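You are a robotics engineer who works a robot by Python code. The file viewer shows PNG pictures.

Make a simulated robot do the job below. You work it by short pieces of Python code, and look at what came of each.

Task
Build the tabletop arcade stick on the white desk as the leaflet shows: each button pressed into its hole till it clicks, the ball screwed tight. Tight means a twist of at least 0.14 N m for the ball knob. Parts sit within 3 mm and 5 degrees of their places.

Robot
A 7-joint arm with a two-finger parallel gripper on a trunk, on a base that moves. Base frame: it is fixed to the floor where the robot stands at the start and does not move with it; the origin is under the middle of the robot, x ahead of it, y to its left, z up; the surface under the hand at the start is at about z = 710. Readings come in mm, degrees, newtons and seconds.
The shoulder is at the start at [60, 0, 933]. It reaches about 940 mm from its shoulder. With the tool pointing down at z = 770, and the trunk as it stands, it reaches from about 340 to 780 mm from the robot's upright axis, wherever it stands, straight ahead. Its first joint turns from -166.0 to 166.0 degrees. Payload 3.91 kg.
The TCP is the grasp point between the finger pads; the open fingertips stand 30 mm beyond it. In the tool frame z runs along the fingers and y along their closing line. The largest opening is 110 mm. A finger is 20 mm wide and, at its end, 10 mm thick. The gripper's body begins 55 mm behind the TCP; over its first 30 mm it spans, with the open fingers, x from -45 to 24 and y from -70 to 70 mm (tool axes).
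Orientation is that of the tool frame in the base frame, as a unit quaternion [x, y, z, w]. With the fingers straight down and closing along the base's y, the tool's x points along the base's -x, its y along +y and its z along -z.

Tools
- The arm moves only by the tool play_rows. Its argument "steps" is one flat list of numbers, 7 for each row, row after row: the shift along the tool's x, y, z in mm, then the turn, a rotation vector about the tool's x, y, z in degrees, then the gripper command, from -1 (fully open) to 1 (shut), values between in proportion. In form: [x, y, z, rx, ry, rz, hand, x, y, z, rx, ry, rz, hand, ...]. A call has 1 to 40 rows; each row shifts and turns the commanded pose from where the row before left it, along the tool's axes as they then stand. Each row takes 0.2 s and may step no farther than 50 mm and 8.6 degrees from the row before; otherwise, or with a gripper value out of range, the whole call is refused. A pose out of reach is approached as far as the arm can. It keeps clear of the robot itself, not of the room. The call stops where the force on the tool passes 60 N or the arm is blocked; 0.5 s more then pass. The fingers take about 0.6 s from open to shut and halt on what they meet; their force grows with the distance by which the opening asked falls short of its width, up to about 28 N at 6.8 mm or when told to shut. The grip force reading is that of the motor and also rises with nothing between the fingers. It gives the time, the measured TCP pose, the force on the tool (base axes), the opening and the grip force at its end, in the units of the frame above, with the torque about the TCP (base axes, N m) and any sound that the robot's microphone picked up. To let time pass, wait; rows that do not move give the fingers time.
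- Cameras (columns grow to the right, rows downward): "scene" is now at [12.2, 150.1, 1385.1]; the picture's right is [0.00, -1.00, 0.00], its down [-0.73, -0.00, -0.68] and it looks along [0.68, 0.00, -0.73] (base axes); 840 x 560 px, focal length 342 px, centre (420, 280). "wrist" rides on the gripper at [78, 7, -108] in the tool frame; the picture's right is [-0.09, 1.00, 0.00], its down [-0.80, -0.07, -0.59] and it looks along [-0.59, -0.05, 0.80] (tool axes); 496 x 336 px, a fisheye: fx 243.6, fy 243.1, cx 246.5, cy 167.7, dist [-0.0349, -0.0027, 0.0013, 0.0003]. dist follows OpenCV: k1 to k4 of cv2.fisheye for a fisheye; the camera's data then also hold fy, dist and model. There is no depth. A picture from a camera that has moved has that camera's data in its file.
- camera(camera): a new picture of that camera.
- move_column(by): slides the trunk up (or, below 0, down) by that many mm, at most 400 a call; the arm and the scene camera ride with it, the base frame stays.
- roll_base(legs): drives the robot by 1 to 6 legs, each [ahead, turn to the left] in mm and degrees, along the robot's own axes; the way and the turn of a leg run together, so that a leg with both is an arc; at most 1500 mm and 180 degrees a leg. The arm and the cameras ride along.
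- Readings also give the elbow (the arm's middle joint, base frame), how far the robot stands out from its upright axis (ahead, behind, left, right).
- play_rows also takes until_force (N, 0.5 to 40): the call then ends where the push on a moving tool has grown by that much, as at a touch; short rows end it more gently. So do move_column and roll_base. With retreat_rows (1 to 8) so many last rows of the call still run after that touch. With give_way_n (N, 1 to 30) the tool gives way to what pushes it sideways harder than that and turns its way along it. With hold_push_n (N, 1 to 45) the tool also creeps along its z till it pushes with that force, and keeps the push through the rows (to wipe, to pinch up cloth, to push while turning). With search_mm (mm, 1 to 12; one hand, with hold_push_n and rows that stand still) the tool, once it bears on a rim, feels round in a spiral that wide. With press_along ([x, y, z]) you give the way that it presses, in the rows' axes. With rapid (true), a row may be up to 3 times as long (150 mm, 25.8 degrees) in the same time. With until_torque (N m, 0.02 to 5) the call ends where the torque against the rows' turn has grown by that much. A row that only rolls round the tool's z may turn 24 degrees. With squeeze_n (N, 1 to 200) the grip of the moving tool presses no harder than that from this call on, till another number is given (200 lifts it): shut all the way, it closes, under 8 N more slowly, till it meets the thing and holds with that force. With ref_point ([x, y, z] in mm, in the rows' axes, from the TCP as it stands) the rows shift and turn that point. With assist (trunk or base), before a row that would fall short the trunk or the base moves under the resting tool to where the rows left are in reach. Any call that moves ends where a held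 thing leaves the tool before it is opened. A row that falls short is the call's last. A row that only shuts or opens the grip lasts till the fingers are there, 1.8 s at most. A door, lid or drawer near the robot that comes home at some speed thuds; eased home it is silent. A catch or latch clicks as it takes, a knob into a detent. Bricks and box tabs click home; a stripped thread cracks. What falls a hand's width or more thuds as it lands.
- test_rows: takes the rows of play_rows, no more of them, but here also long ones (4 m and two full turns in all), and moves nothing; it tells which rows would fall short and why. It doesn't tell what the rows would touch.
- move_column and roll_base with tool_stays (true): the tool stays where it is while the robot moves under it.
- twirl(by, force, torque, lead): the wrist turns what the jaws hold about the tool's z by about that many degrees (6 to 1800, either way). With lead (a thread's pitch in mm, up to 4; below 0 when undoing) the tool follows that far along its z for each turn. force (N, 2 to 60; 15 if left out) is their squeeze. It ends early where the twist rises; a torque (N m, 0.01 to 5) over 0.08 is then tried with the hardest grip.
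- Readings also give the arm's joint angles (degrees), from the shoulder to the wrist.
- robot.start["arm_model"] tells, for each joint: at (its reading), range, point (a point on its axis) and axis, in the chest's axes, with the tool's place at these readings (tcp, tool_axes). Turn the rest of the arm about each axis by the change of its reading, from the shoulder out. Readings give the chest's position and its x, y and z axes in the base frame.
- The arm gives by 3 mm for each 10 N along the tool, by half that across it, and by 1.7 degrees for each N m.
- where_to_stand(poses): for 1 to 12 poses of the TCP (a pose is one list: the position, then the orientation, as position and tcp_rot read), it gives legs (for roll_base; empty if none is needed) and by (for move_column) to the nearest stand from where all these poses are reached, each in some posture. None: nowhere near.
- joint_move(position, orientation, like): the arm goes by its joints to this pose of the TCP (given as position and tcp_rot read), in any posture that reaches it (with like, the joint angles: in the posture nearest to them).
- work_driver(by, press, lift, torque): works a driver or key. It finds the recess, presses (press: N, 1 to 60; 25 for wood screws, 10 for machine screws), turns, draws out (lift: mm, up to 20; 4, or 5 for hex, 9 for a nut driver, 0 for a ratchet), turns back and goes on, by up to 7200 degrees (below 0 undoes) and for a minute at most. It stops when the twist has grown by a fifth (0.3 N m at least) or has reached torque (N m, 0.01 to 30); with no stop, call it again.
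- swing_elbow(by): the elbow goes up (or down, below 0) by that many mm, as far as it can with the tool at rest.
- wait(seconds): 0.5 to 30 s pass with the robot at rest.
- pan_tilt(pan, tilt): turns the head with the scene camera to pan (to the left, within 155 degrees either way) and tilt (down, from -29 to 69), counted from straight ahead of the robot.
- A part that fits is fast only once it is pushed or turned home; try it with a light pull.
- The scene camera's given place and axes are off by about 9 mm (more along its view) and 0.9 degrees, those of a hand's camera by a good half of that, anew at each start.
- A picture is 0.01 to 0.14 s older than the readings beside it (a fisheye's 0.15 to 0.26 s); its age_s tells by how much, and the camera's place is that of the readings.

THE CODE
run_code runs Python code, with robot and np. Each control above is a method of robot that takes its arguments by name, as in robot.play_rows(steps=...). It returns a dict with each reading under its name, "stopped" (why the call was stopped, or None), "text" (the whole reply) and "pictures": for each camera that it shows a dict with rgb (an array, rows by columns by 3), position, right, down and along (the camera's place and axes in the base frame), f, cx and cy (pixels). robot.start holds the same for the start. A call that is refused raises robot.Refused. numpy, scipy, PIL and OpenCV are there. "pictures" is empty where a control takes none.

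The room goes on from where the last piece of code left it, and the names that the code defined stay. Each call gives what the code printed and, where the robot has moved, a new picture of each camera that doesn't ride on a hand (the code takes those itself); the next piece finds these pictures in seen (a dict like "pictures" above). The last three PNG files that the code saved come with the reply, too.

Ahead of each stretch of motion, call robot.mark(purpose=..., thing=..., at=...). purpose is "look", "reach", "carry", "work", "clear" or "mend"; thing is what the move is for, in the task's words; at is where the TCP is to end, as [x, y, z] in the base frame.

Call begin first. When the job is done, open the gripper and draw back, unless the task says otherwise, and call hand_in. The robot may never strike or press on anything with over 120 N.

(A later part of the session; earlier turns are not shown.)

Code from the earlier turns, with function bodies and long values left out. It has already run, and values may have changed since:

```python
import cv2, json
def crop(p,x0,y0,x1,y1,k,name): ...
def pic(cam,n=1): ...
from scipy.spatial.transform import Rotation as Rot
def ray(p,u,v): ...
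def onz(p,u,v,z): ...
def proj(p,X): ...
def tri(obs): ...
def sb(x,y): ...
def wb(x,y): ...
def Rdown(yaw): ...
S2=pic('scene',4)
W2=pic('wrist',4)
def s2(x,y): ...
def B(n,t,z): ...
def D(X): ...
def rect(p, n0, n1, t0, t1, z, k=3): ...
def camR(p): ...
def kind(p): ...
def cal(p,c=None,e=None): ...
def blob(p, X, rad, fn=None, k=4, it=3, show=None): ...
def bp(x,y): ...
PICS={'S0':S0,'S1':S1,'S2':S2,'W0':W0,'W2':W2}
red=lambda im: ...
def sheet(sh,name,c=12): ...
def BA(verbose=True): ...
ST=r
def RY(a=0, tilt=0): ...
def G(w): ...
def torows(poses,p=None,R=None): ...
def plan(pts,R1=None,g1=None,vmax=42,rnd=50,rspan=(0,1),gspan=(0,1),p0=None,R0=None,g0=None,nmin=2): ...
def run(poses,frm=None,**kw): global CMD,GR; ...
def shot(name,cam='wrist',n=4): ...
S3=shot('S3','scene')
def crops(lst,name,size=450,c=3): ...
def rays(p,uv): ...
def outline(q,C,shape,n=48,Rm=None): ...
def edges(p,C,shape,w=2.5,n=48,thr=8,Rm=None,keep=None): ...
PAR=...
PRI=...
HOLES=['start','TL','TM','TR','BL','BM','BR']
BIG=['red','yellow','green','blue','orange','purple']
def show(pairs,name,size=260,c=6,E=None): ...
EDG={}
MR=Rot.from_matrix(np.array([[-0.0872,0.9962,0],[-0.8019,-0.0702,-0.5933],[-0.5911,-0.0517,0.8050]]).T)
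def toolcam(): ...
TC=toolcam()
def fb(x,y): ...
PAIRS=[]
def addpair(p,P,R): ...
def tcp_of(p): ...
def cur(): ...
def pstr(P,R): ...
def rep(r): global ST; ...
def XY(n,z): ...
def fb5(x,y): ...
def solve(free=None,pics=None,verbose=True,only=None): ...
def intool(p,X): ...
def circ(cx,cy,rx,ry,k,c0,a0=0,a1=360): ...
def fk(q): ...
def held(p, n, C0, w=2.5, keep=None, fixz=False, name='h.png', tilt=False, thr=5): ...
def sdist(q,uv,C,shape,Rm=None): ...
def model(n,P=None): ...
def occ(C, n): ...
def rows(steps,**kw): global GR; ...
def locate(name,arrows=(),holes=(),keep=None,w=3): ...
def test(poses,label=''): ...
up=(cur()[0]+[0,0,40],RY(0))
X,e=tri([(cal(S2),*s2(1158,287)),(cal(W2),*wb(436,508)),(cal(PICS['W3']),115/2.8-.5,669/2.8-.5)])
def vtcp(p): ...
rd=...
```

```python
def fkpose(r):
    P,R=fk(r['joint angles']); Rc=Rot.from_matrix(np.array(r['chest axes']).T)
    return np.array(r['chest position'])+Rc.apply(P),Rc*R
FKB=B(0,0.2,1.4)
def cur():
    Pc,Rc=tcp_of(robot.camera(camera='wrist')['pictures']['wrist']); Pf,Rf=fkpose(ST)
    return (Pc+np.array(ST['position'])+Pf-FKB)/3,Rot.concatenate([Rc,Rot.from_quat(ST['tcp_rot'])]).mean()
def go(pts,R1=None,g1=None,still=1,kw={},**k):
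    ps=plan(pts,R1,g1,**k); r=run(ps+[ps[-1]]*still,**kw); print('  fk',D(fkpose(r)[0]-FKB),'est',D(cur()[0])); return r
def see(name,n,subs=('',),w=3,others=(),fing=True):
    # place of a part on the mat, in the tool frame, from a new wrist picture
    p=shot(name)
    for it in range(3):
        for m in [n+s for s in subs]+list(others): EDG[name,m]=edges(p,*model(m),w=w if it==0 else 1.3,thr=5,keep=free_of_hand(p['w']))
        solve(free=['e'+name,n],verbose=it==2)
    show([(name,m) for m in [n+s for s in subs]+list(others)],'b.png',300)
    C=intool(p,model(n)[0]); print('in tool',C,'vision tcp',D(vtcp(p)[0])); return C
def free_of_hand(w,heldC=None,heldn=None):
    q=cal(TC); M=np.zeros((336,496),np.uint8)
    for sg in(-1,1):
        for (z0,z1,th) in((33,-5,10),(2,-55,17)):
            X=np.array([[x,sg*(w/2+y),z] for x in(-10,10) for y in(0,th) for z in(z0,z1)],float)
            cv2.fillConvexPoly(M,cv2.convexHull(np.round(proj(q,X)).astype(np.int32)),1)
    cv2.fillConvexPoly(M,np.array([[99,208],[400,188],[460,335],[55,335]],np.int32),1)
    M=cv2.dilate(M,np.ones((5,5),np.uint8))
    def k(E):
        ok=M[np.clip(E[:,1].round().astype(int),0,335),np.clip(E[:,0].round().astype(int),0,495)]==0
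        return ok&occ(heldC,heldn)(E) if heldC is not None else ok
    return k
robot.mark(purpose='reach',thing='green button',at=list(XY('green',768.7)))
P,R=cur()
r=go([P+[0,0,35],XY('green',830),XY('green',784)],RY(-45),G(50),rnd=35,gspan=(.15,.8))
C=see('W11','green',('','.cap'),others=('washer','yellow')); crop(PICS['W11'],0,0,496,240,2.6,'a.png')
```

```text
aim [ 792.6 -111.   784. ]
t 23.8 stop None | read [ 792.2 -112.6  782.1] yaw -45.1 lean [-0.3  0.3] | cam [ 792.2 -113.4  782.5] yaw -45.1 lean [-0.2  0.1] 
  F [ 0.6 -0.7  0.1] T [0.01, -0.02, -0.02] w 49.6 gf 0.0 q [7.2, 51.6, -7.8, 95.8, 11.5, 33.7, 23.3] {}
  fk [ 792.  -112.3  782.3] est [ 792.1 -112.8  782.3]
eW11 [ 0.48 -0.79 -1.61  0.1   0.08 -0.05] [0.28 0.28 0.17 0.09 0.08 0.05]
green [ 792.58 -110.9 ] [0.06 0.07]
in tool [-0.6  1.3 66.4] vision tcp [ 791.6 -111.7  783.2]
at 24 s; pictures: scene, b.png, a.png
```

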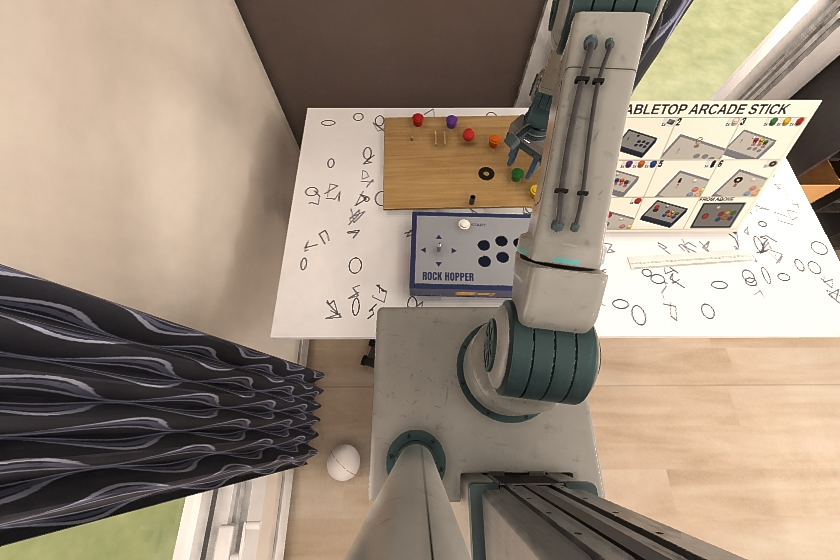

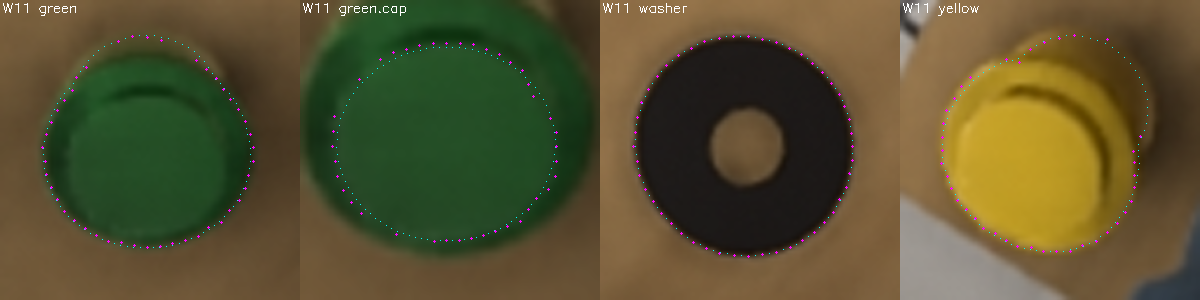

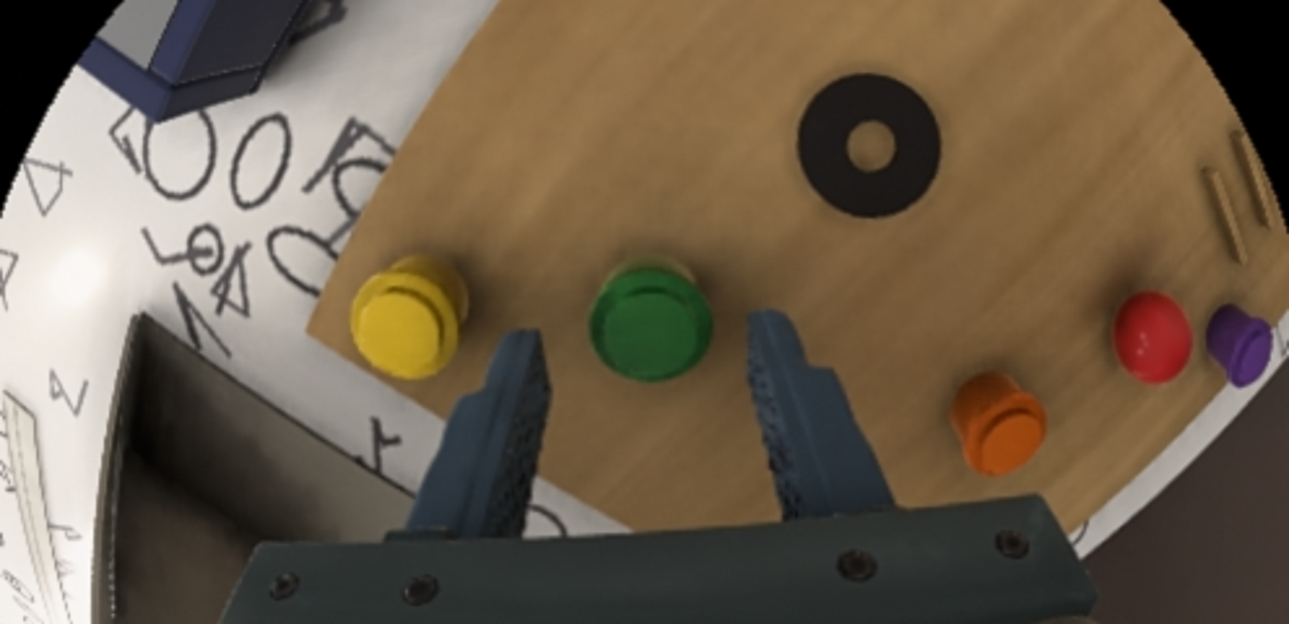

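```python
def take(C,zt=52,w=42):
    d=np.array(C)-[0,0,zt]
    return rows([[d[0]*.7,d[1]*.7,d[2]*.6,0,0,0,G(w+3)],[d[0]*.3,d[1]*.3,d[2]*.4,0,0,0,G(w)],[0,0,0,0,0,0,G(w)],[0,0,0,0,0,0,1]])
r=take(C)
p=shot('W12'); Hc=held(p,'green.fl',[0,0,52],w=1.5,fixz=True,name=None); print(Hc)
if 30<r['width']<34:
    robot.mark(purpose='carry',thing='green button',at=list(XY('TR',796)))
    P,R=cur(); R1=RY(-70); T=XY('TR',826)-R1.apply([Hc[0],Hc[1],0])
    r=go([P+[0,0,75],T+[0,0,20],T],R1,1,rnd=40)
    p=shot('W13'); crop(p,0,0,496,240,2.6,'a.png')
    Hc=held(p,'green.fl',Hc,w=1.5,fixz=True); print(Hc)
    locate('W13',('aR',),('TL','TM','BM','BL','BR','TR'),keep=free_of_hand(p['w'],Hc,'green')); print(intool(p,model('TR')[0]))
```

```text
t 25.4 stop None | read [ 790.8 -110.9  768. ] yaw -45.0 lean [-0.3  0.2] | cam [ 792.4 -111.5  769.3] yaw -45.2 lean [-0.3  0.2] 
  F [-0.6 -0.8  0.6] T [0.0, -0.01, 0.02] w 31.9 gf 27.9 q [7.4, 53.3, -7.5, 95.3, 11.7, 32.6, 23.1] {'mean force': [0.02, -0.29, 0.26]}
[-1.1  0.1 52. ]
aim [570.1 -82.2 826. ]
t 27.9 stop None | read [568.8 -81.6 826.5] yaw -69.9 lean [0.3 0. ] | cam [569.1 -82.4 826.4] yaw -70.0 lean [ 0.4 -0.1] 
  F [-0.5  0.5 -0.8] T [-0.01, 0.01, 0.0] w 31.9 gf 28.2 q [8.8, 29.1, -8.4, 140.7, 22.3, 11.0, 31.8] {}
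  fk [569.2 -82.6 825. ] est [569.  -82.2 826. ]
[-0.7  0.1 52. ]
Traceback (most recent call last):
  File "code30", line 13, in <module>
    locate('W13',('aR',),('TL','TM','BM','BL','BR','TR'),keep=free_of_hand(p['w'],Hc,'green')); print(intool(p,model('TR')[0]))
    ~~~~~~^^^^^^^^^^^^^^^^^^^^^^^^^^^^^^^^^^^^^^^^^^^^^^^^^^^^^^^^^^^^^^^^^^^^^^^^^^^^^^^^^^^^
  File "code25", line 7, in locate
    for n in arrows: OBS[name,n]=(blob(p,XY(n,PAR['zpan'][0]),9)[0],0.4)
                                  ~~~~^^^^^^^^^^^^^^^^^^^^^^^^^^
  File "code9", line 25, in blob
    j=np.argmin([np.hypot(c[0]-rad*k,c[1]-rad*k)+(1e4 if a<15*k*k else 0) for c,a in zip(cs,ar)])
ValueError: attempt to get argmin of an empty sequence
at 28 s; pictures: scene, a.png, h.png
```

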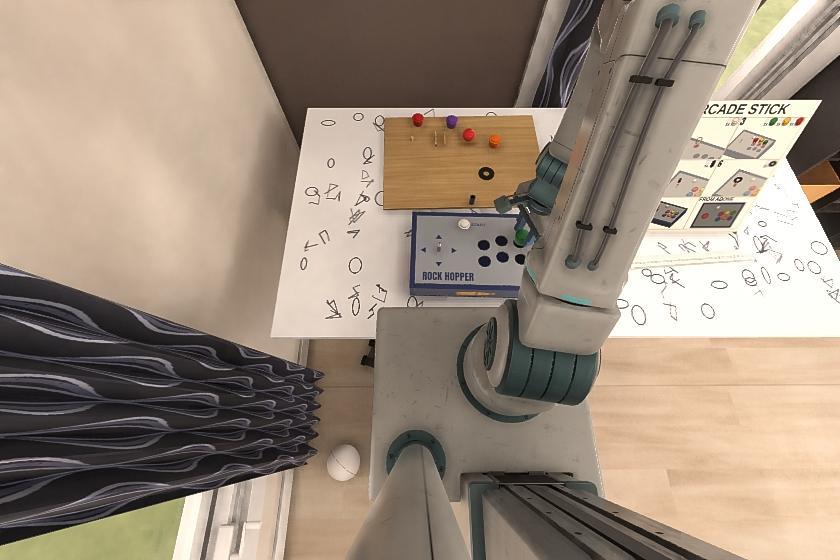

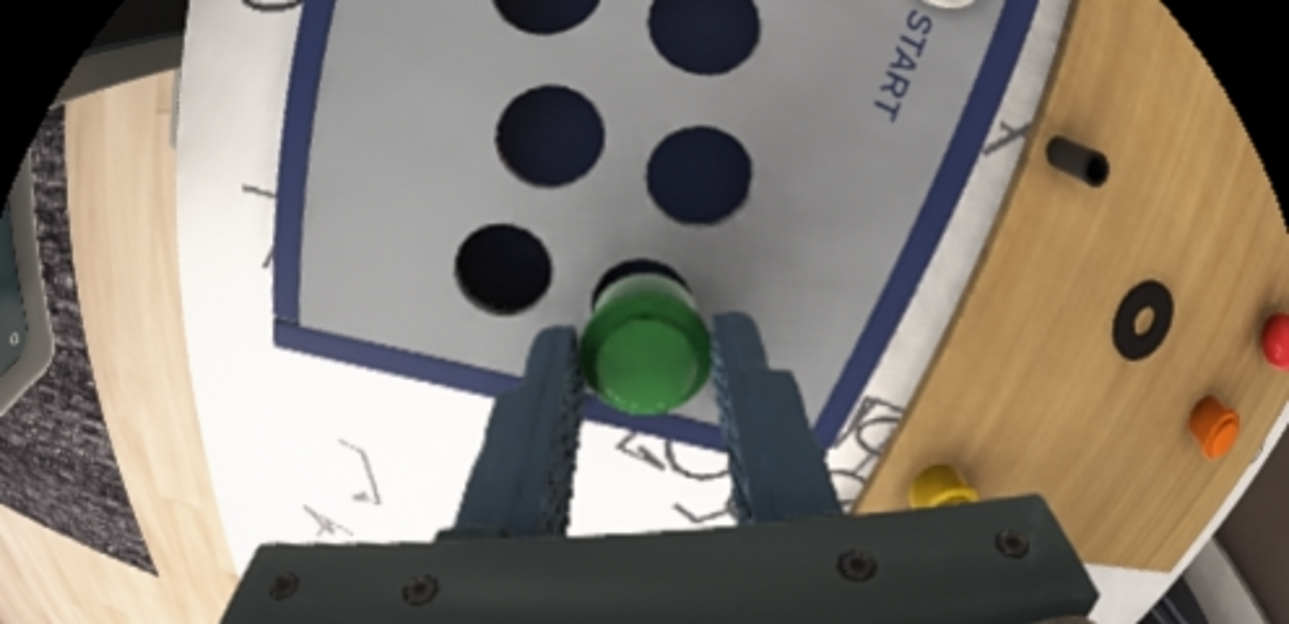

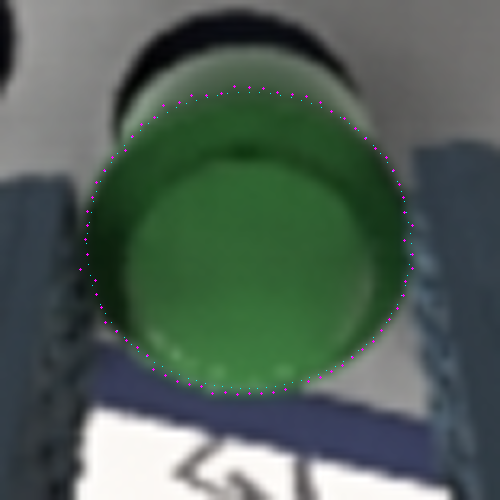

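```python
locate('W13',(),('TL','TM','BM','BL','BR','TR'),keep=free_of_hand(p['w'],Hc,'green')); Ct=intool(p,model('TR')[0]); print(Ct)
def insert(Ct,Hc,hole,thing,F=33):
    d=Ct-Hc; assert np.hypot(d[0],d[1])<5 and 5<d[2]<20
    robot.mark(purpose='work',thing=thing,at=list(XY(hole,796)))
    tot=d[2]+18.8+15; n=int(np.ceil((tot-8)/4.5))
    return rows([[d[0]*.7,d[1]*.7,4,0,0,0,1],[d[0]*.3,d[1]*.3,4,0,0,0,1]]+[[0,0,(tot-8)/n,0,0,0,1]]*n,until_force=F)
r=insert(Ct,Hc,'TR','green button')
p=shot('W14'); crop(p,150,50,350,180,6,'a.png')
H2=held(p,'green.fl',Hc,w=1.5,fixz=True); print(H2)
locate('W14',(),('TM','BM','BR'),keep=free_of_hand(p['w'],Hc,'green')); print(intool(p,model('TR')[0]))
```

```text
eW13 [ 1.75 -0.49  0.22  0.04  0.07  0.1 ] [0.28 0.29 0.2  0.09 0.08 0.07]
[-1.2 -1.3 63.2]
t 30.8 stop stopped in row 11: the force on the tool changed by as much as was asked; the commanded pose now lies on the row's line, as far along as the tool got | read [569.1 -82.9 795. ] yaw -70.1 lean [ 0.1 -0.1] | cam [570.2 -83.2 797.1] yaw -69.9 lean [ 0.2 -0.2] 
  F [-0.3 -0.2  3.2] T [-0.04, -0.01, 0.02] w 31.9 gf 28.3 q [12.4, 34.5, -4.5, 139.8, 23.7, 6.2, 30.2] {'stopped in row 11': "the force on the tool changed by as much as was asked; the commanded pose now lies on the row's line, as far along as the tool got"}
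[-0.8  0.1 51.9]
eW14 [ 0.67 -1.56  0.8   0.05  0.01  0.07] [0.24 0.25 0.19 0.09 0.09 0.07]
[-0.9 -0.6 32.9]
at 31 s; pictures: scene, a.png, h.png
```

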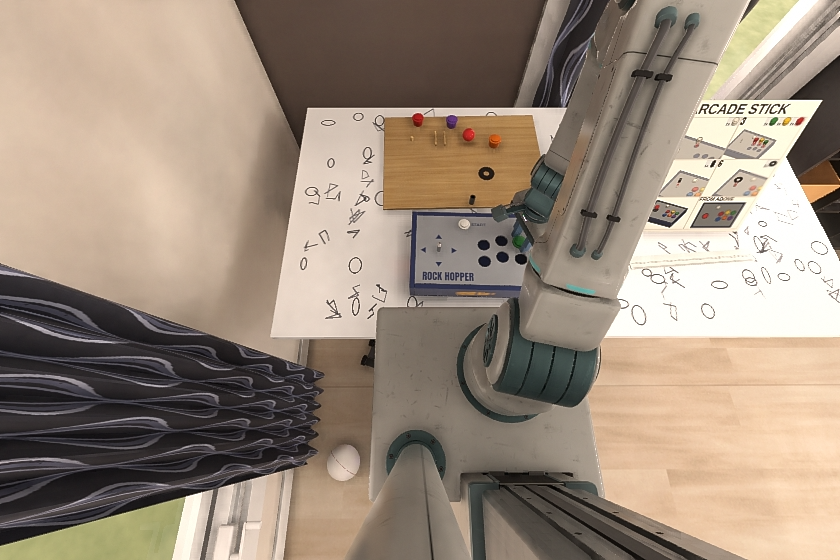

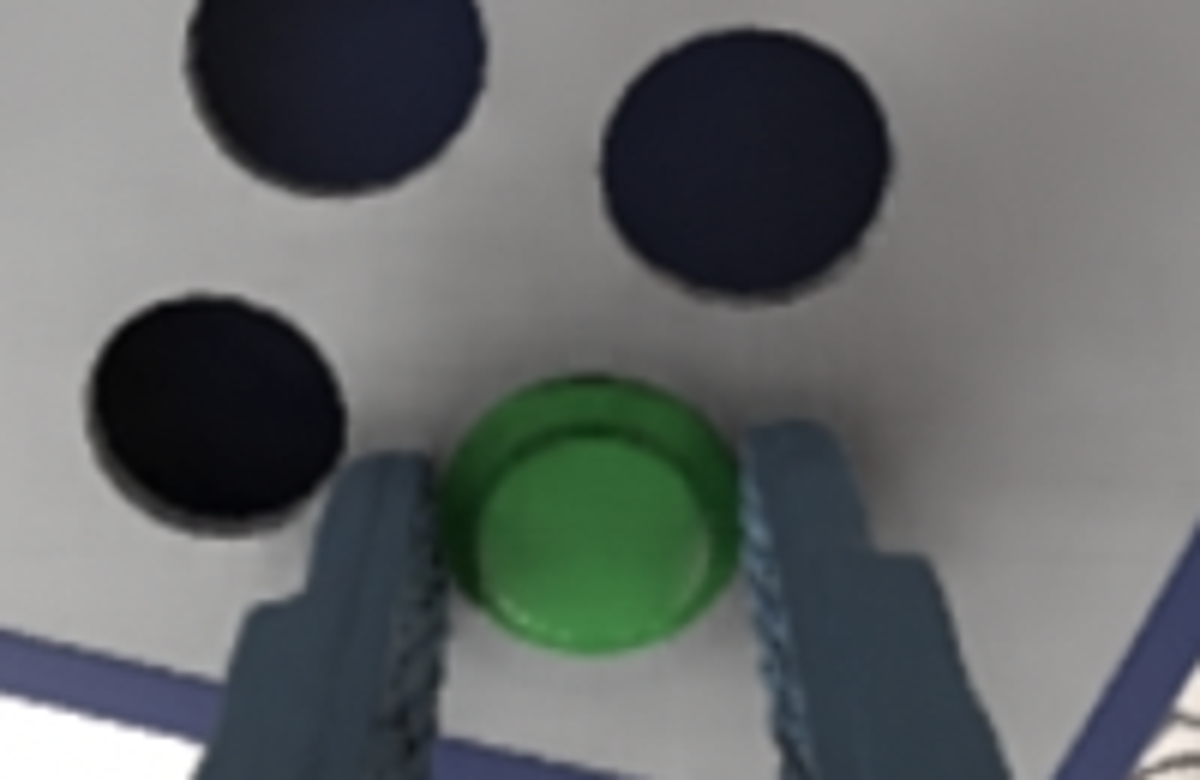

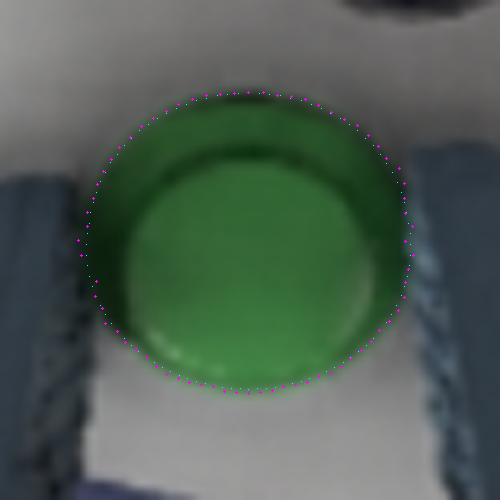

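```python
r=rows([[0,0,-0.5,0,0,0,G(38)],[0,0,0,0,0,0,G(38)],[0,-0.4,-5.3,0,0,0,G(38)],[0,0,0,0,0,0,G(38)],[0,0,0,0,0,0,1]])
p=shot('W15'); locate('W15',(),('TM','BM','BR'),keep=free_of_hand(p['w'],Hc,'green')); print(intool(p,model('TR')[0]))
r=rows([[0,0,3,0,0,0,1]]*6,until_force=30)
p=shot('W16'); crop(p,150,50,350,180,6,'a.png'); locate('W16',(),('TM','BM','BR'),keep=free_of_hand(p['w'],Hc,'green')); print(intool(p,model('TR')[0]))
```

```text
t 32.5 stop None | read [569.1 -81.2 800.2] yaw -70.1 lean [ 0.2 -0.2] | cam [569.3 -83.1 802.2] yaw -69.9 lean [ 0.1 -0.2] 
  F [-0.4  0.1  0.2] T [-0.04, 0.0, 0.0] w 23.3 gf 27.8 q [11.8, 33.6, -5.0, 140.2, 23.6, 6.7, 30.3] {'mean force': [0.15, 0.11, -0.05]}
eW15 [ 0.82 -1.83  0.55  0.06  0.04  0.03] [0.25 0.26 0.19 0.09 0.09 0.07]
[-1.6  0.1 38. ]
t 34.1 stop stopped in row 5: the force on the tool changed by as much as was asked; the commanded pose now lies on the row's line, as far along as the tool got | read [569.6 -83.5 798.9] yaw -70.1 lean [ 0.2 -0.2] | cam [568.9 -82.8 799. ] yaw -69.9 lean [ 0.2 -0.1] 
  F [-0.1 -1.   0.2] T [-0.02, -0.06, 0.0] w 23.6 gf 27.8 q [12.0, 33.8, -4.8, 140.2, 23.7, 6.5, 30.2] {'stopped in row 5': "the force on the tool changed by as much as was asked; the commanded pose now lies on the row's line, as far along as the tool got"}
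eW16 [ 0.83 -0.96 -0.56  0.04  0.05  0.01] [0.25 0.26 0.18 0.09 0.09 0.07]
[-2.   0.2 36.2]
at 34 s; pictures: scene, a.png
```

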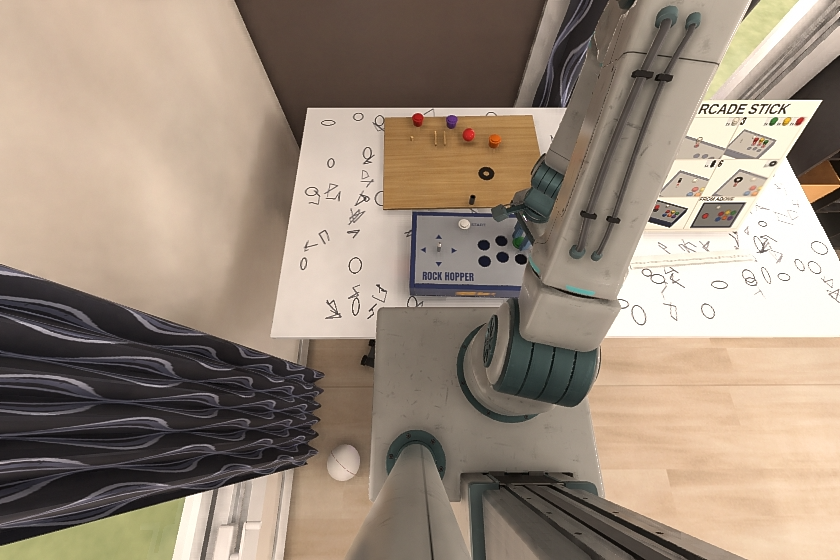

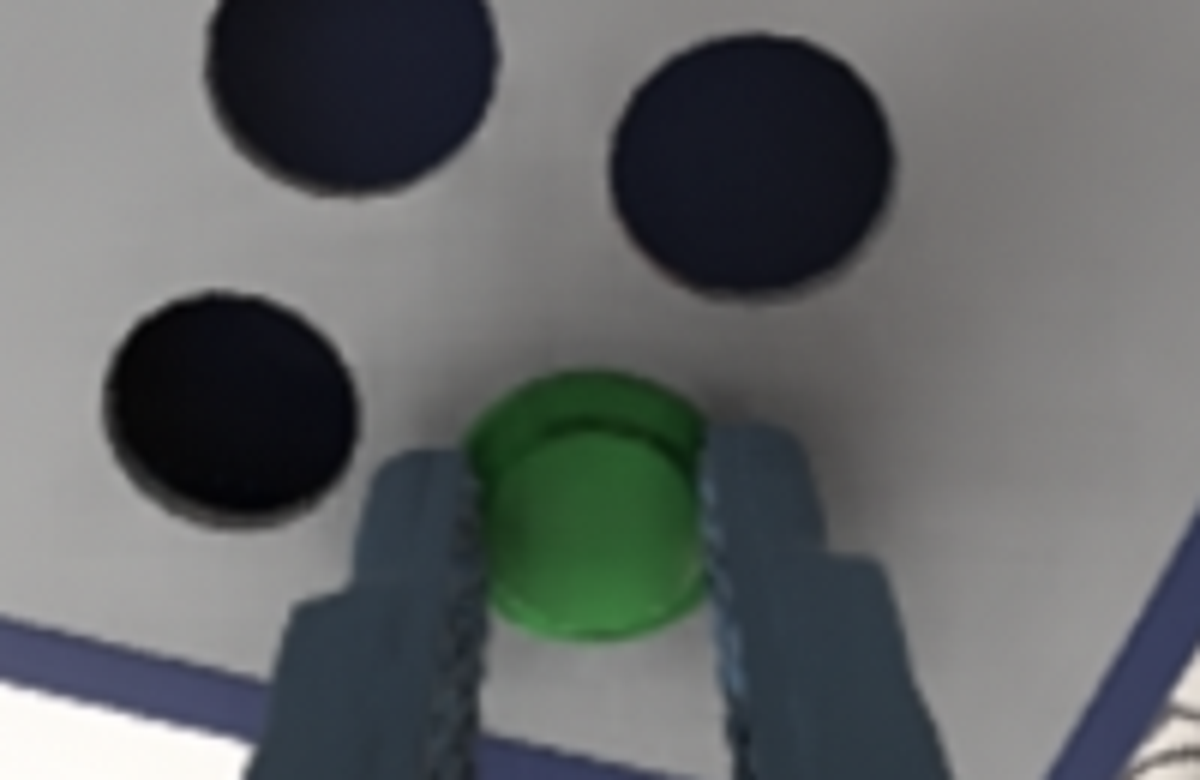

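```python
r=rows([[0,0,-1,0,0,0,1]]*3+[[0,0,0,0,0,0,1]]*2,until_force=5)
p=shot('W17'); crop(p,150,50,350,180,6,'a.png'); locate('W17',(),('TM','BM','BR'),keep=free_of_hand(p['w'],Hc,'green')); print(intool(p,model('TR')[0]))
for a in('W15','W16','W17'): print(a,held(PICS[a],'green.fl',[-1.5,0,55],w=1.5,fixz=True,keep=free_of_hand(23.5)))
```

```text
t 36.0 stop None | read [568.3 -82.  802.4] yaw -69.9 lean [ 0.2 -0.1] | cam [568.7 -83.4 803.3] yaw -70.0 lean [ 0.2 -0.3] 
  F [-0.6  0.1 -0.5] T [0.01, -0.04, -0.01] w 23.6 gf 28.3 q [11.5, 33.1, -5.3, 140.2, 23.6, 7.1, 30.3] {'mean force': [-0.36, -0.06, -0.64]}
eW17 [ 1.83 -2.09  0.58  0.05  0.09  0.08] [0.26 0.27 0.24 0.1  0.09 0.08]
[-1.5 -0.5 38.9]
W15 [-1.2  0.2 55. ]
W16 [-1.5  0.1 55. ]
W17 [-1.6  0.2 55. ]
at 36 s; pictures: scene, a.png, h.png
```

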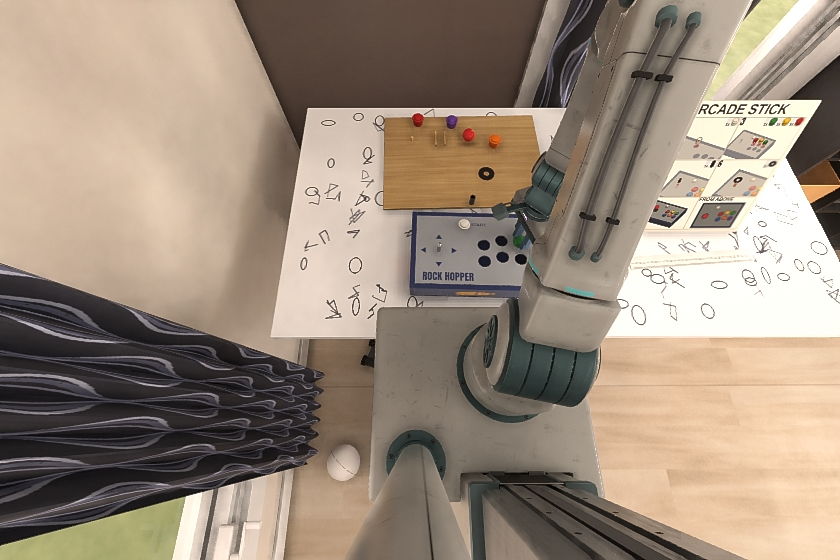

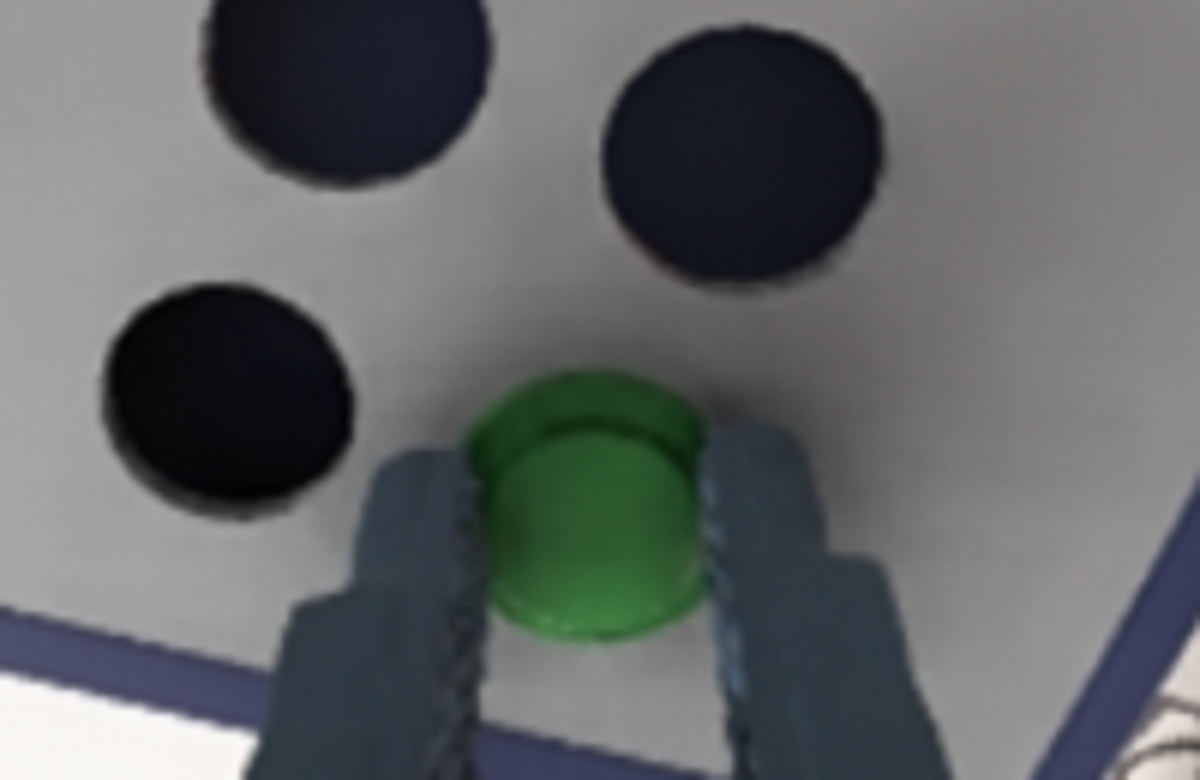

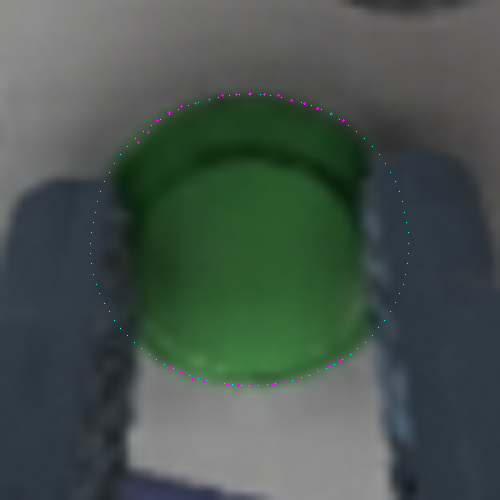

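```python
r=rows([[0,-0.3,-9,0,0,0,1],[0,-0.2,-9,0,0,0,1],[0,0,0,0,0,0,1],[0,0,6,0,0,0,1],[0,0,7,0,0,0,1],[0,0,6,0,0,0,1]],until_force=10)
r=rows([[0,0,0,0,0,0,1]]*3,hold_push_n=40)
print(r['text'][-400:])
p=shot('W18'); crop(p,150,50,350,180,6,'a.png'); locate('W18',(),('TM','BM','BR'),keep=free_of_hand(p['w'],Hc,'green')); print(intool(p,model('TR')[0]))
print(held(p,'green.fl',[-1.5,0,55],w=1.5,fixz=True,keep=free_of_hand(23.5),name=None))
```

```text
t 38.8 stop None | read [568.2 -83.4 800.1] yaw -69.9 lean [0.2 0. ] | cam [569.3 -82.7 802.6] yaw -70.0 lean [ 0.2 -0.2] 
  F [1.6 1.  0.2] T [0.03, -0.01, 0.02] w 23.6 gf 28.2 q [12.1, 33.5, -4.9, 140.3, 23.7, 6.7, 30.0] {}
t 39.6 stop None | read [567.6 -82.  798.8] yaw -69.9 lean [ 0.4 -0.1] | cam [568.9 -82.9 798.9] yaw -69.9 lean [ 0.4 -0.2] 
  F [ 2.   0.2 38.8] T [0.0, 0.06, 0.0] w 23.6 gf 27.9 q [12.5, 34.1, -4.4, 140.1, 24.0, 6.0, 29.9] {'mean force': [1.58, 1.58, 21.89], 'heard': 'snap'}
, 24.0, 6.0, 29.9]
elbow: [490.9, 108.8, 1347.7]
joints allow a turn about the tool's z of: [200.0, -300.0]
trunk travel left (down, up): [-498.0, 112.0]
robot x, y, heading: [190.6, 73.0, 18.1]
stands out: [425.0, 257.0, 258.0, 258.0]
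chest position: [189.5, 71.4, 1053.7]
chest axes: [[0.9509, 0.3093, 0.0015], [-0.3093, 0.951, -0.0005], [-0.0016, 0.0, 1.0]]
head pan, tilt: [0.0, 68.8]
heard: snap
eW18 [ 1.01 -0.88 -0.79  0.05  0.04  0.02] [0.25 0.26 0.19 0.09 0.09 0.07]
[-1.8 -0.  36.3]
[-1.5  0.2 55. ]
at 40 s; pictures: scene, a.png
```

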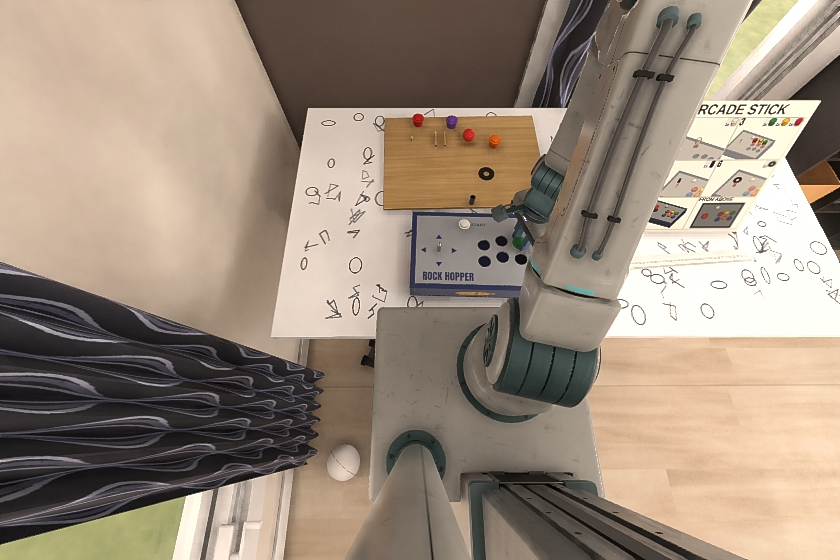

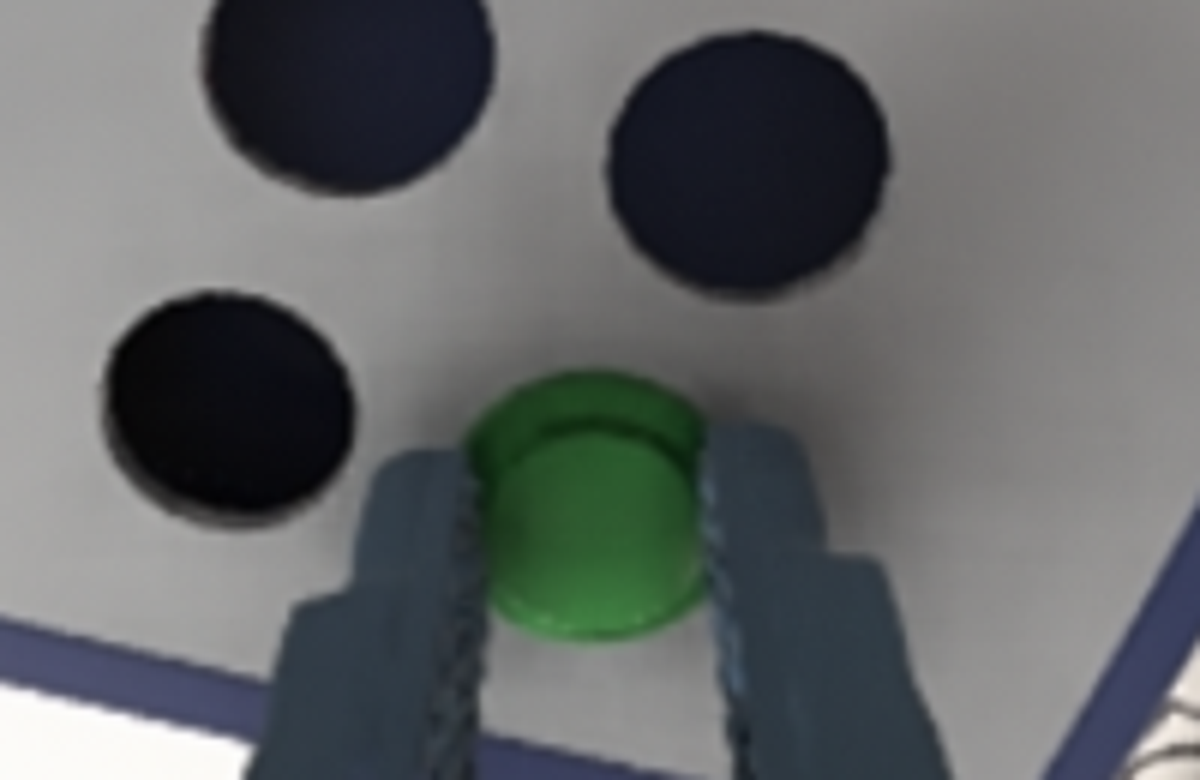

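```python
r=rows([[0,0,-1.3,0,0,0,1]])
Fz=r['ft_force'][2]
if Fz>5:
    d=(Fz+4)*0.3
    r=rows([[0,0,-d*.6,0,0,0,1],[0,0,-d*.4,0,0,0,1],[0,0,0,0,0,0,1],[0,0,0,0,0,0,1]])
p=shot('W19'); locate('W19',(),('TM','BM','BR'),keep=free_of_hand(p['w'],Hc,'green')); print(intool(p,model('TR')[0]))
```

```text
t 40.1 stop None | read [567.6 -82.  798.7] yaw -69.8 lean [ 0.4 -0.2] | cam [569.  -83.  798.9] yaw -69.9 lean [ 0.4 -0.2] 
  F [ 1.2  0.1 35. ] T [0.02, -0.02, -0.02] w 23.6 gf 28.2 q [12.4, 34.0, -4.5, 140.2, 24.0, 6.1, 29.8] {}
t 41.0 stop None | read [567.7 -82.  798.8] yaw -69.8 lean [ 0.2 -0.1] | cam [568.5 -82.8 798.6] yaw -70.1 lean [ 0.2 -0.3] 
  F [ 3.3  0.1 -2.8] T [0.06, -0.11, -0.03] w 23.6 gf 27.9 q [12.4, 33.8, -4.5, 140.4, 24.0, 6.1, 29.8] {'mean force': [3.21, 1.31, -3.22]}
eW19 [ 1.32 -0.65 -0.63  0.04  0.09 -0.05] [0.25 0.26 0.19 0.09 0.09 0.07]
[-1.7  0.1 36.1]
at 41 s; pictures: scene
```

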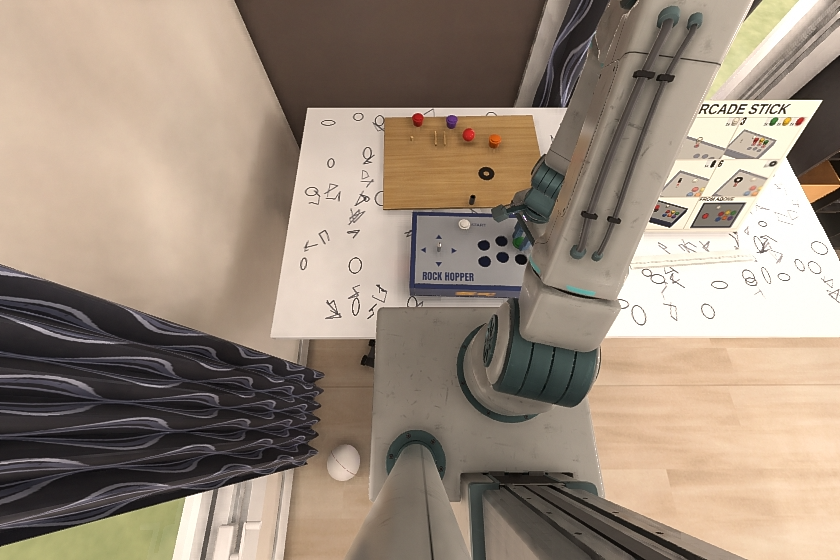

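```python
def leave(pts,R1,w1,wopen=31,**k):
    P,R=cur()
    ps=[(P,R,G(wopen))]+plan(pts,R1,G(w1),g0=G(wopen),gspan=(.2,.8),rspan=(.12,.9),**k)
    r=run(ps+[ps[-1]],frm=(P,R)); print('  est',D(cur()[0])); return r
robot.mark(purpose='reach',thing='yellow button',at=list(XY('yellow',772.7)))
P,R=cur()
r=leave([P+[0,0,35],XY('yellow',828),XY('yellow',788)],RY(-90),44,rnd=35)
C=see('W20','yellow',('.fl','.cap'),others=('washer',)); crop(PICS['W20'],0,0,496,240,2.6,'a.png')
```

```text
aim [ 737.7 -153.8  788. ]
t 43.9 stop None | read [ 737.7 -155.5  788.7] yaw -89.9 lean [-0.1  0.2] | cam [ 738.1 -155.2  789.2] yaw -89.9 lean [-0.2  0.1] 
  F [-0.4 -0.6 -0.2] T [0.02, 0.01, -0.02] w 42.8 gf 0.0 q [5.3, 48.7, -18.0, 104.8, 27.2, 31.0, 48.5] {}
  est [ 737.6 -155.5  788.4]
eW20 [ 0.92 -1.62  2.06  0.07  0.03  0.  ] [0.3  0.32 0.52 0.09 0.09 0.1 ]
yellow [ 737.64 -153.76] [0.09 0.11]
in tool [ 1.1 -1.3 69.8] vision tcp [ 739.1 -155.1  786.5]
at 44 s; pictures: scene, b.png, a.png
```

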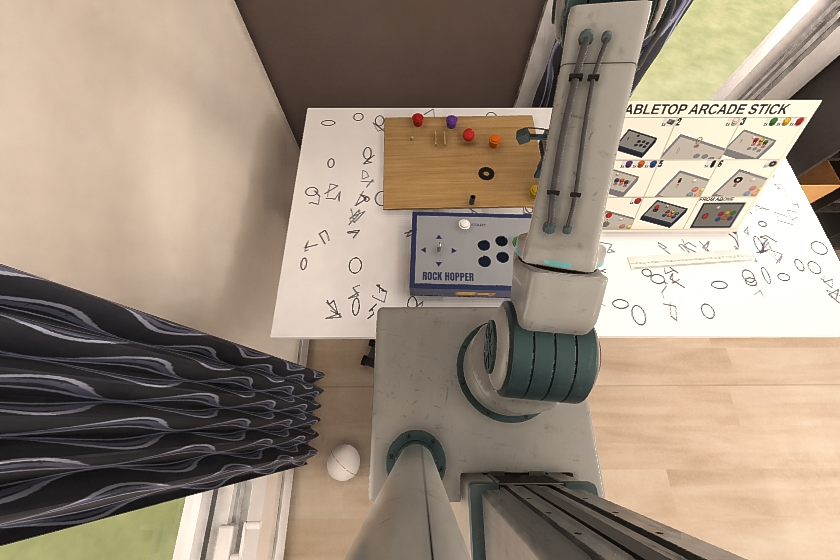

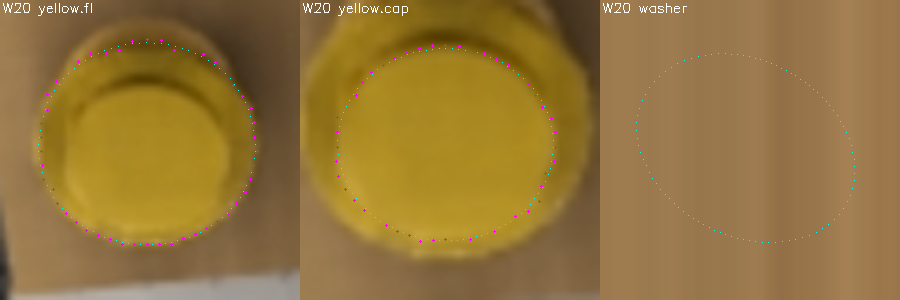

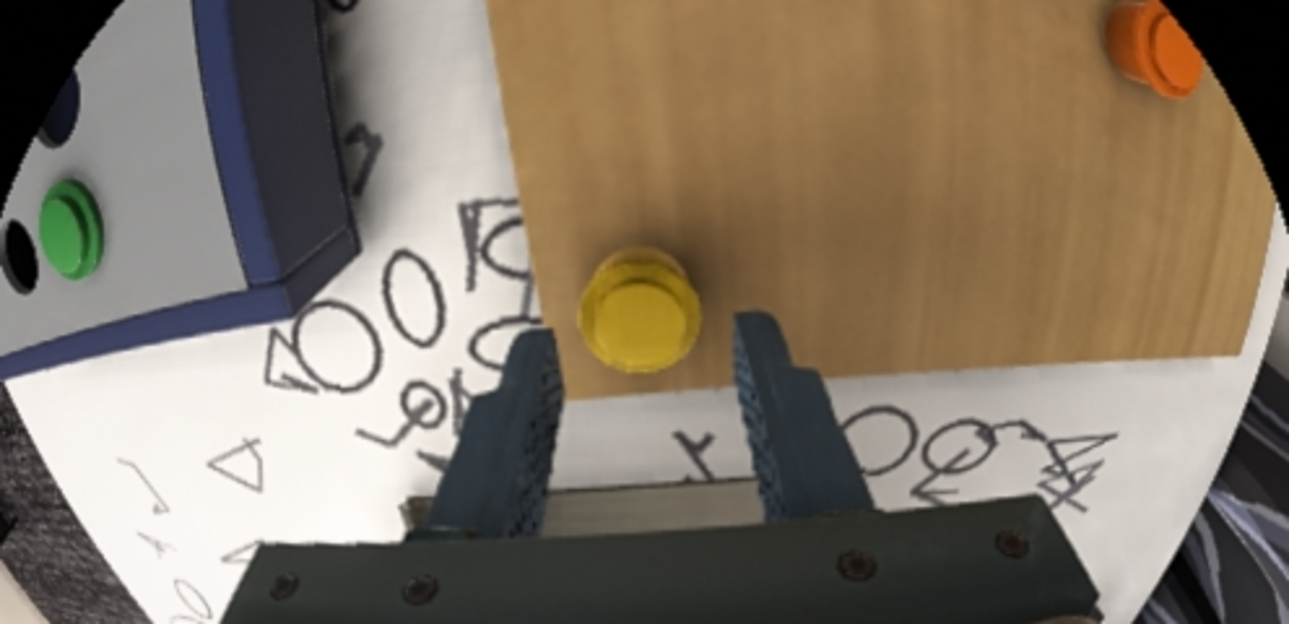

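```python
p=PICS['W20']
for it in range(3):
    EDG['W20','orange']=edges(p,*model('orange'),w=2.5 if it==0 else 1.3,thr=5,keep=lambda E:np.hypot(E[:,0]-246.5,E[:,1]-167.7)<255)
    solve(free=['eW20'],verbose=it==2)
C=intool(p,model('yellow')[0]); print(C)
C[2]=0.5*C[2]+0.5*(cur()[0][2]-PAR['zmat'][0]); print(C)
def carry(n,hole,R1,name,holes,arrows=(),z=830,lift=72,via=(),**kw):
    global Hc,p,Ct
    p=shot(name+'g'); Hc=held(p,n+'.cap',[0,0,56.2],w=1.5,fixz=True,keep=free_of_hand(p['w']),name=None); print(Hc)
    robot.mark(purpose='carry',thing=n+' button',at=list(XY(hole,799)))
    P,R=cur(); T=XY(hole,z)-R1.apply([Hc[0],Hc[1],0])
    r=go([P+[0,0,lift]]+list(via)+[T+[0,0,16],T],R1,1,rnd=40,**kw)
    p=shot(name); crop(p,0,0,496,240,2.6,'a.png')
    Hc=held(p,n,Hc,w=1.5,fixz=True,keep=free_of_hand(p['w'])); print(Hc)
    locate(name,arrows,holes,keep=free_of_hand(p['w'],Hc,n)); Ct=intool(p,model(hole)[0]); print(Ct)
r=take(C,zt=56.2,w=37)
if 22<r['width']<25: carry('yellow','TM',RY(-80),'W21',('TL','TM','BL','BM','BR'))
```

```text
eW20 [ 0.81 -1.5   1.44  0.09  0.07 -0.05] [0.28 0.26 0.31 0.09 0.09 0.05]
[ 0.8 -1.4 70.3]
[ 0.8 -1.4 71. ]
t 45.2 stop None | read [ 736.2 -153.7  774.1] yaw -90.1 lean [0.  0.2] | cam [ 736.  -154.7  774.6] yaw -90.2 lean [-0.   0.1] 
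  F [-0.5  0.3 -0.1] T [0.03, -0.05, -0.01] w 22.8 gf 28.3 q [5.9, 50.1, -17.1, 105.0, 28.0, 29.2, 48.1] {'mean force': [0.0, 0.28, 0.05]}
[ 0.1 -0.3 56.2]
aim [576.2 -41.4 830. ]
t 47.7 stop None | read [575.6 -39.7 830.4] yaw -79.9 lean [ 0.1 -0.1] | cam [577.2 -40.  830.9] yaw -80.1 lean [-0.2 -0.1] 
  F [-0.1  0.   0.4] T [0.0, 0.02, 0.01] w 22.8 gf 28.2 q [-2.5, 28.5, -12.3, 140.9, 27.7, 12.7, 44.4] {}
  fk [575.3 -39.9 829.1] est [576.  -39.9 830.1]
[ 0.7 -1.2 56.2]
eW21 [ 0.8  -0.34 -0.    0.09  0.08 -0.02] [0.29 0.31 0.22 0.09 0.08 0.07]
[-1.4 -2.4 68. ]
at 48 s; pictures: scene, a.png, h.png
```

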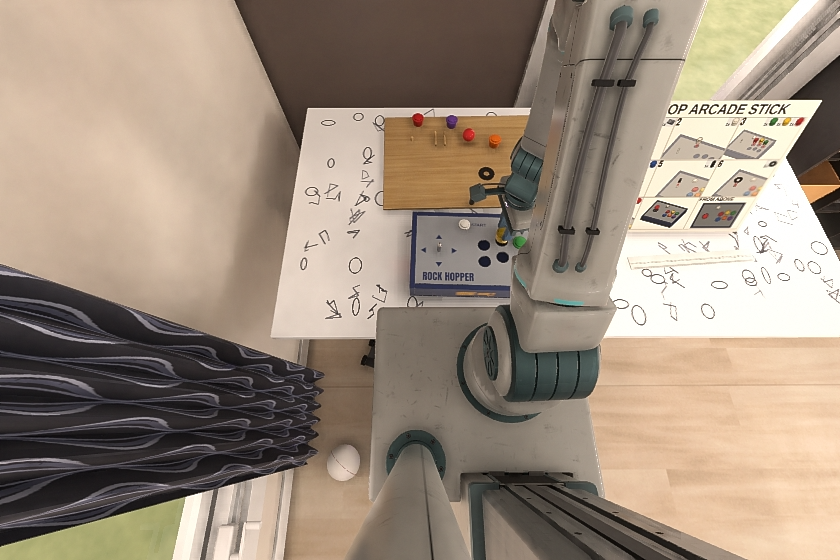

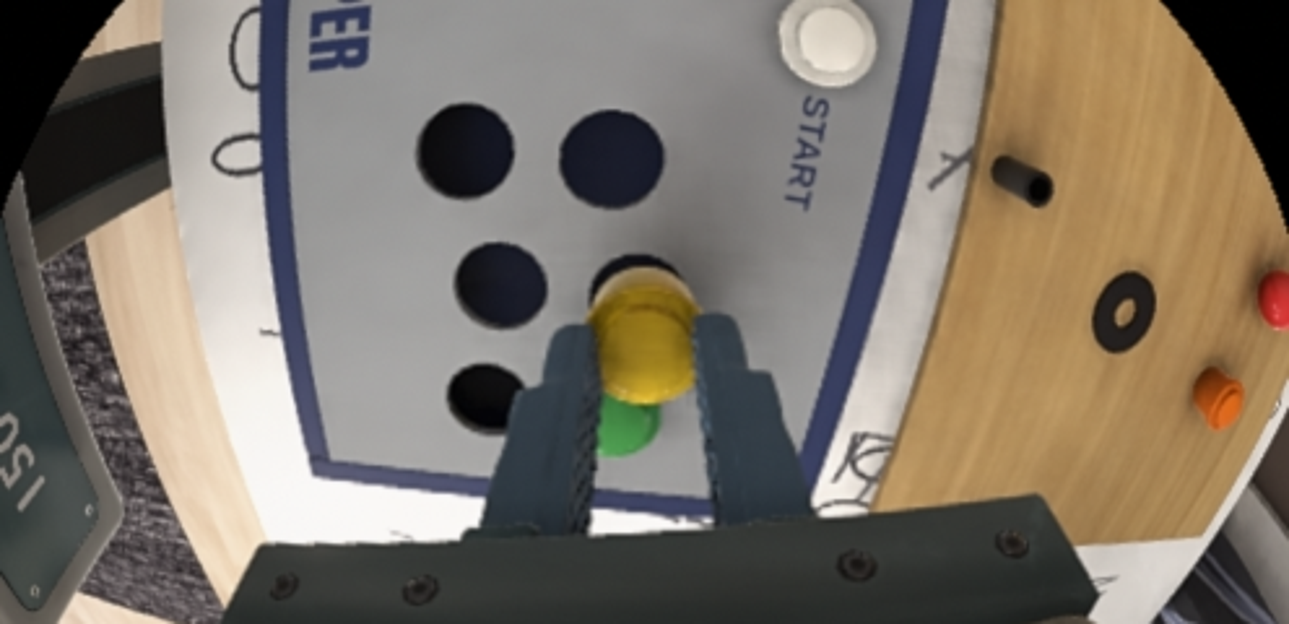

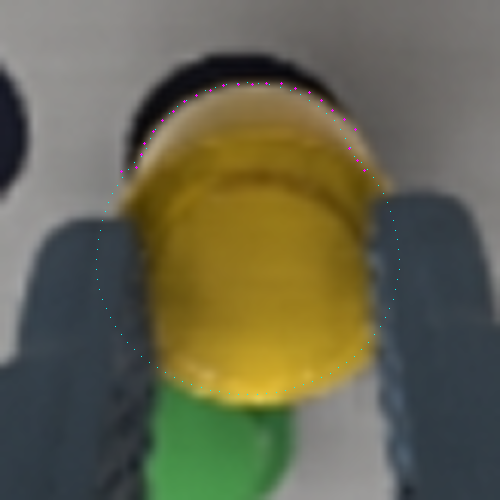

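```python
def insert(Ct,Hc,hole,thing,ax=np.array([0,0,1.]),pa=None):
    d=Ct-Hc; dz=d@ax; l=d-dz*ax; assert np.linalg.norm(l)<5 and 5<dz<20
    tot=dz+18.8; n=int(np.ceil((tot-8)/4.8)); Z=[0,0,0,1]
    z0=cur()[0][2]
    r=rows([list(l*.7+ax*4)+Z,list(l*.3+ax*4)+Z]+[list(ax*(tot-8)/n)+Z]*n,until_force=8)
    went=z0-cur()[0][2]; print('went',went,'of',tot)
    if went<tot-4: print('stopped early'); return False
    robot.mark(purpose='work',thing=thing,at=list(XY(hole,799)))
    kw={} if pa is None else dict(press_along=[float(x) for x in ax])
    r=rows([[0,0,0]+Z]*4,hold_push_n=40,**kw); heard=r.get('heard')
    d=(r['ft_force'][2]+5)*0.3
    r=rows([list(-ax*d*.6)+Z,list(-ax*d*.4)+Z]+[[0,0,0]+Z]*2)
    return heard=='snap' and r['mean force'][2]<-2 and 'heard' not in r
ok=insert(Ct,np.array([0.1,0,56.2]),'TM','yellow button'); print(ok)
p=shot('W22'); crop(p,150,50,350,180,6,'a.png')
```

```text
t 49.4 stop None | read [575.  -43.3 800.3] yaw -79.9 lean [0.1 0.1] | cam [575.8 -42.8 801.4] yaw -80.1 lean [-0.1  0. ] 
  F [-0.1  1.   2.7] T [0.0, 0.03, -0.02] w 22.8 gf 27.9 q [3.2, 33.5, -6.5, 140.5, 29.9, 7.2, 41.6] {}
went 29.507489822358934 of 30.5570557762418
t 50.4 stop None | read [574.7 -42.3 799. ] yaw -80.2 lean [0.2 0.1] | cam [574.3 -41.4 798.7] yaw -80.2 lean [0.3 0.2] 
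  F [-1.   3.1 39.9] T [0.07, 0.09, -0.1] w 23.1 gf 28.2 q [4.4, 34.1, -5.4, 140.5, 30.2, 6.4, 41.2] {'mean force': [-2.14, 2.44, 25.29], 'heard': 'snap'}
t 51.3 stop None | read [574.8 -42.3 799. ] yaw -80.1 lean [0.1 0.1] | cam [574.1 -42.5 799.3] yaw -80.2 lean [-0.  -0.1] 
  F [-1.4 -0.4 -4.3] T [0.07, -0.03, -0.08] w 23.1 gf 27.7 q [3.8, 33.8, -5.8, 140.7, 30.2, 6.6, 41.3] {'mean force': [-0.74, -0.31, -3.62]}
True
at 51 s; pictures: scene, a.png
```

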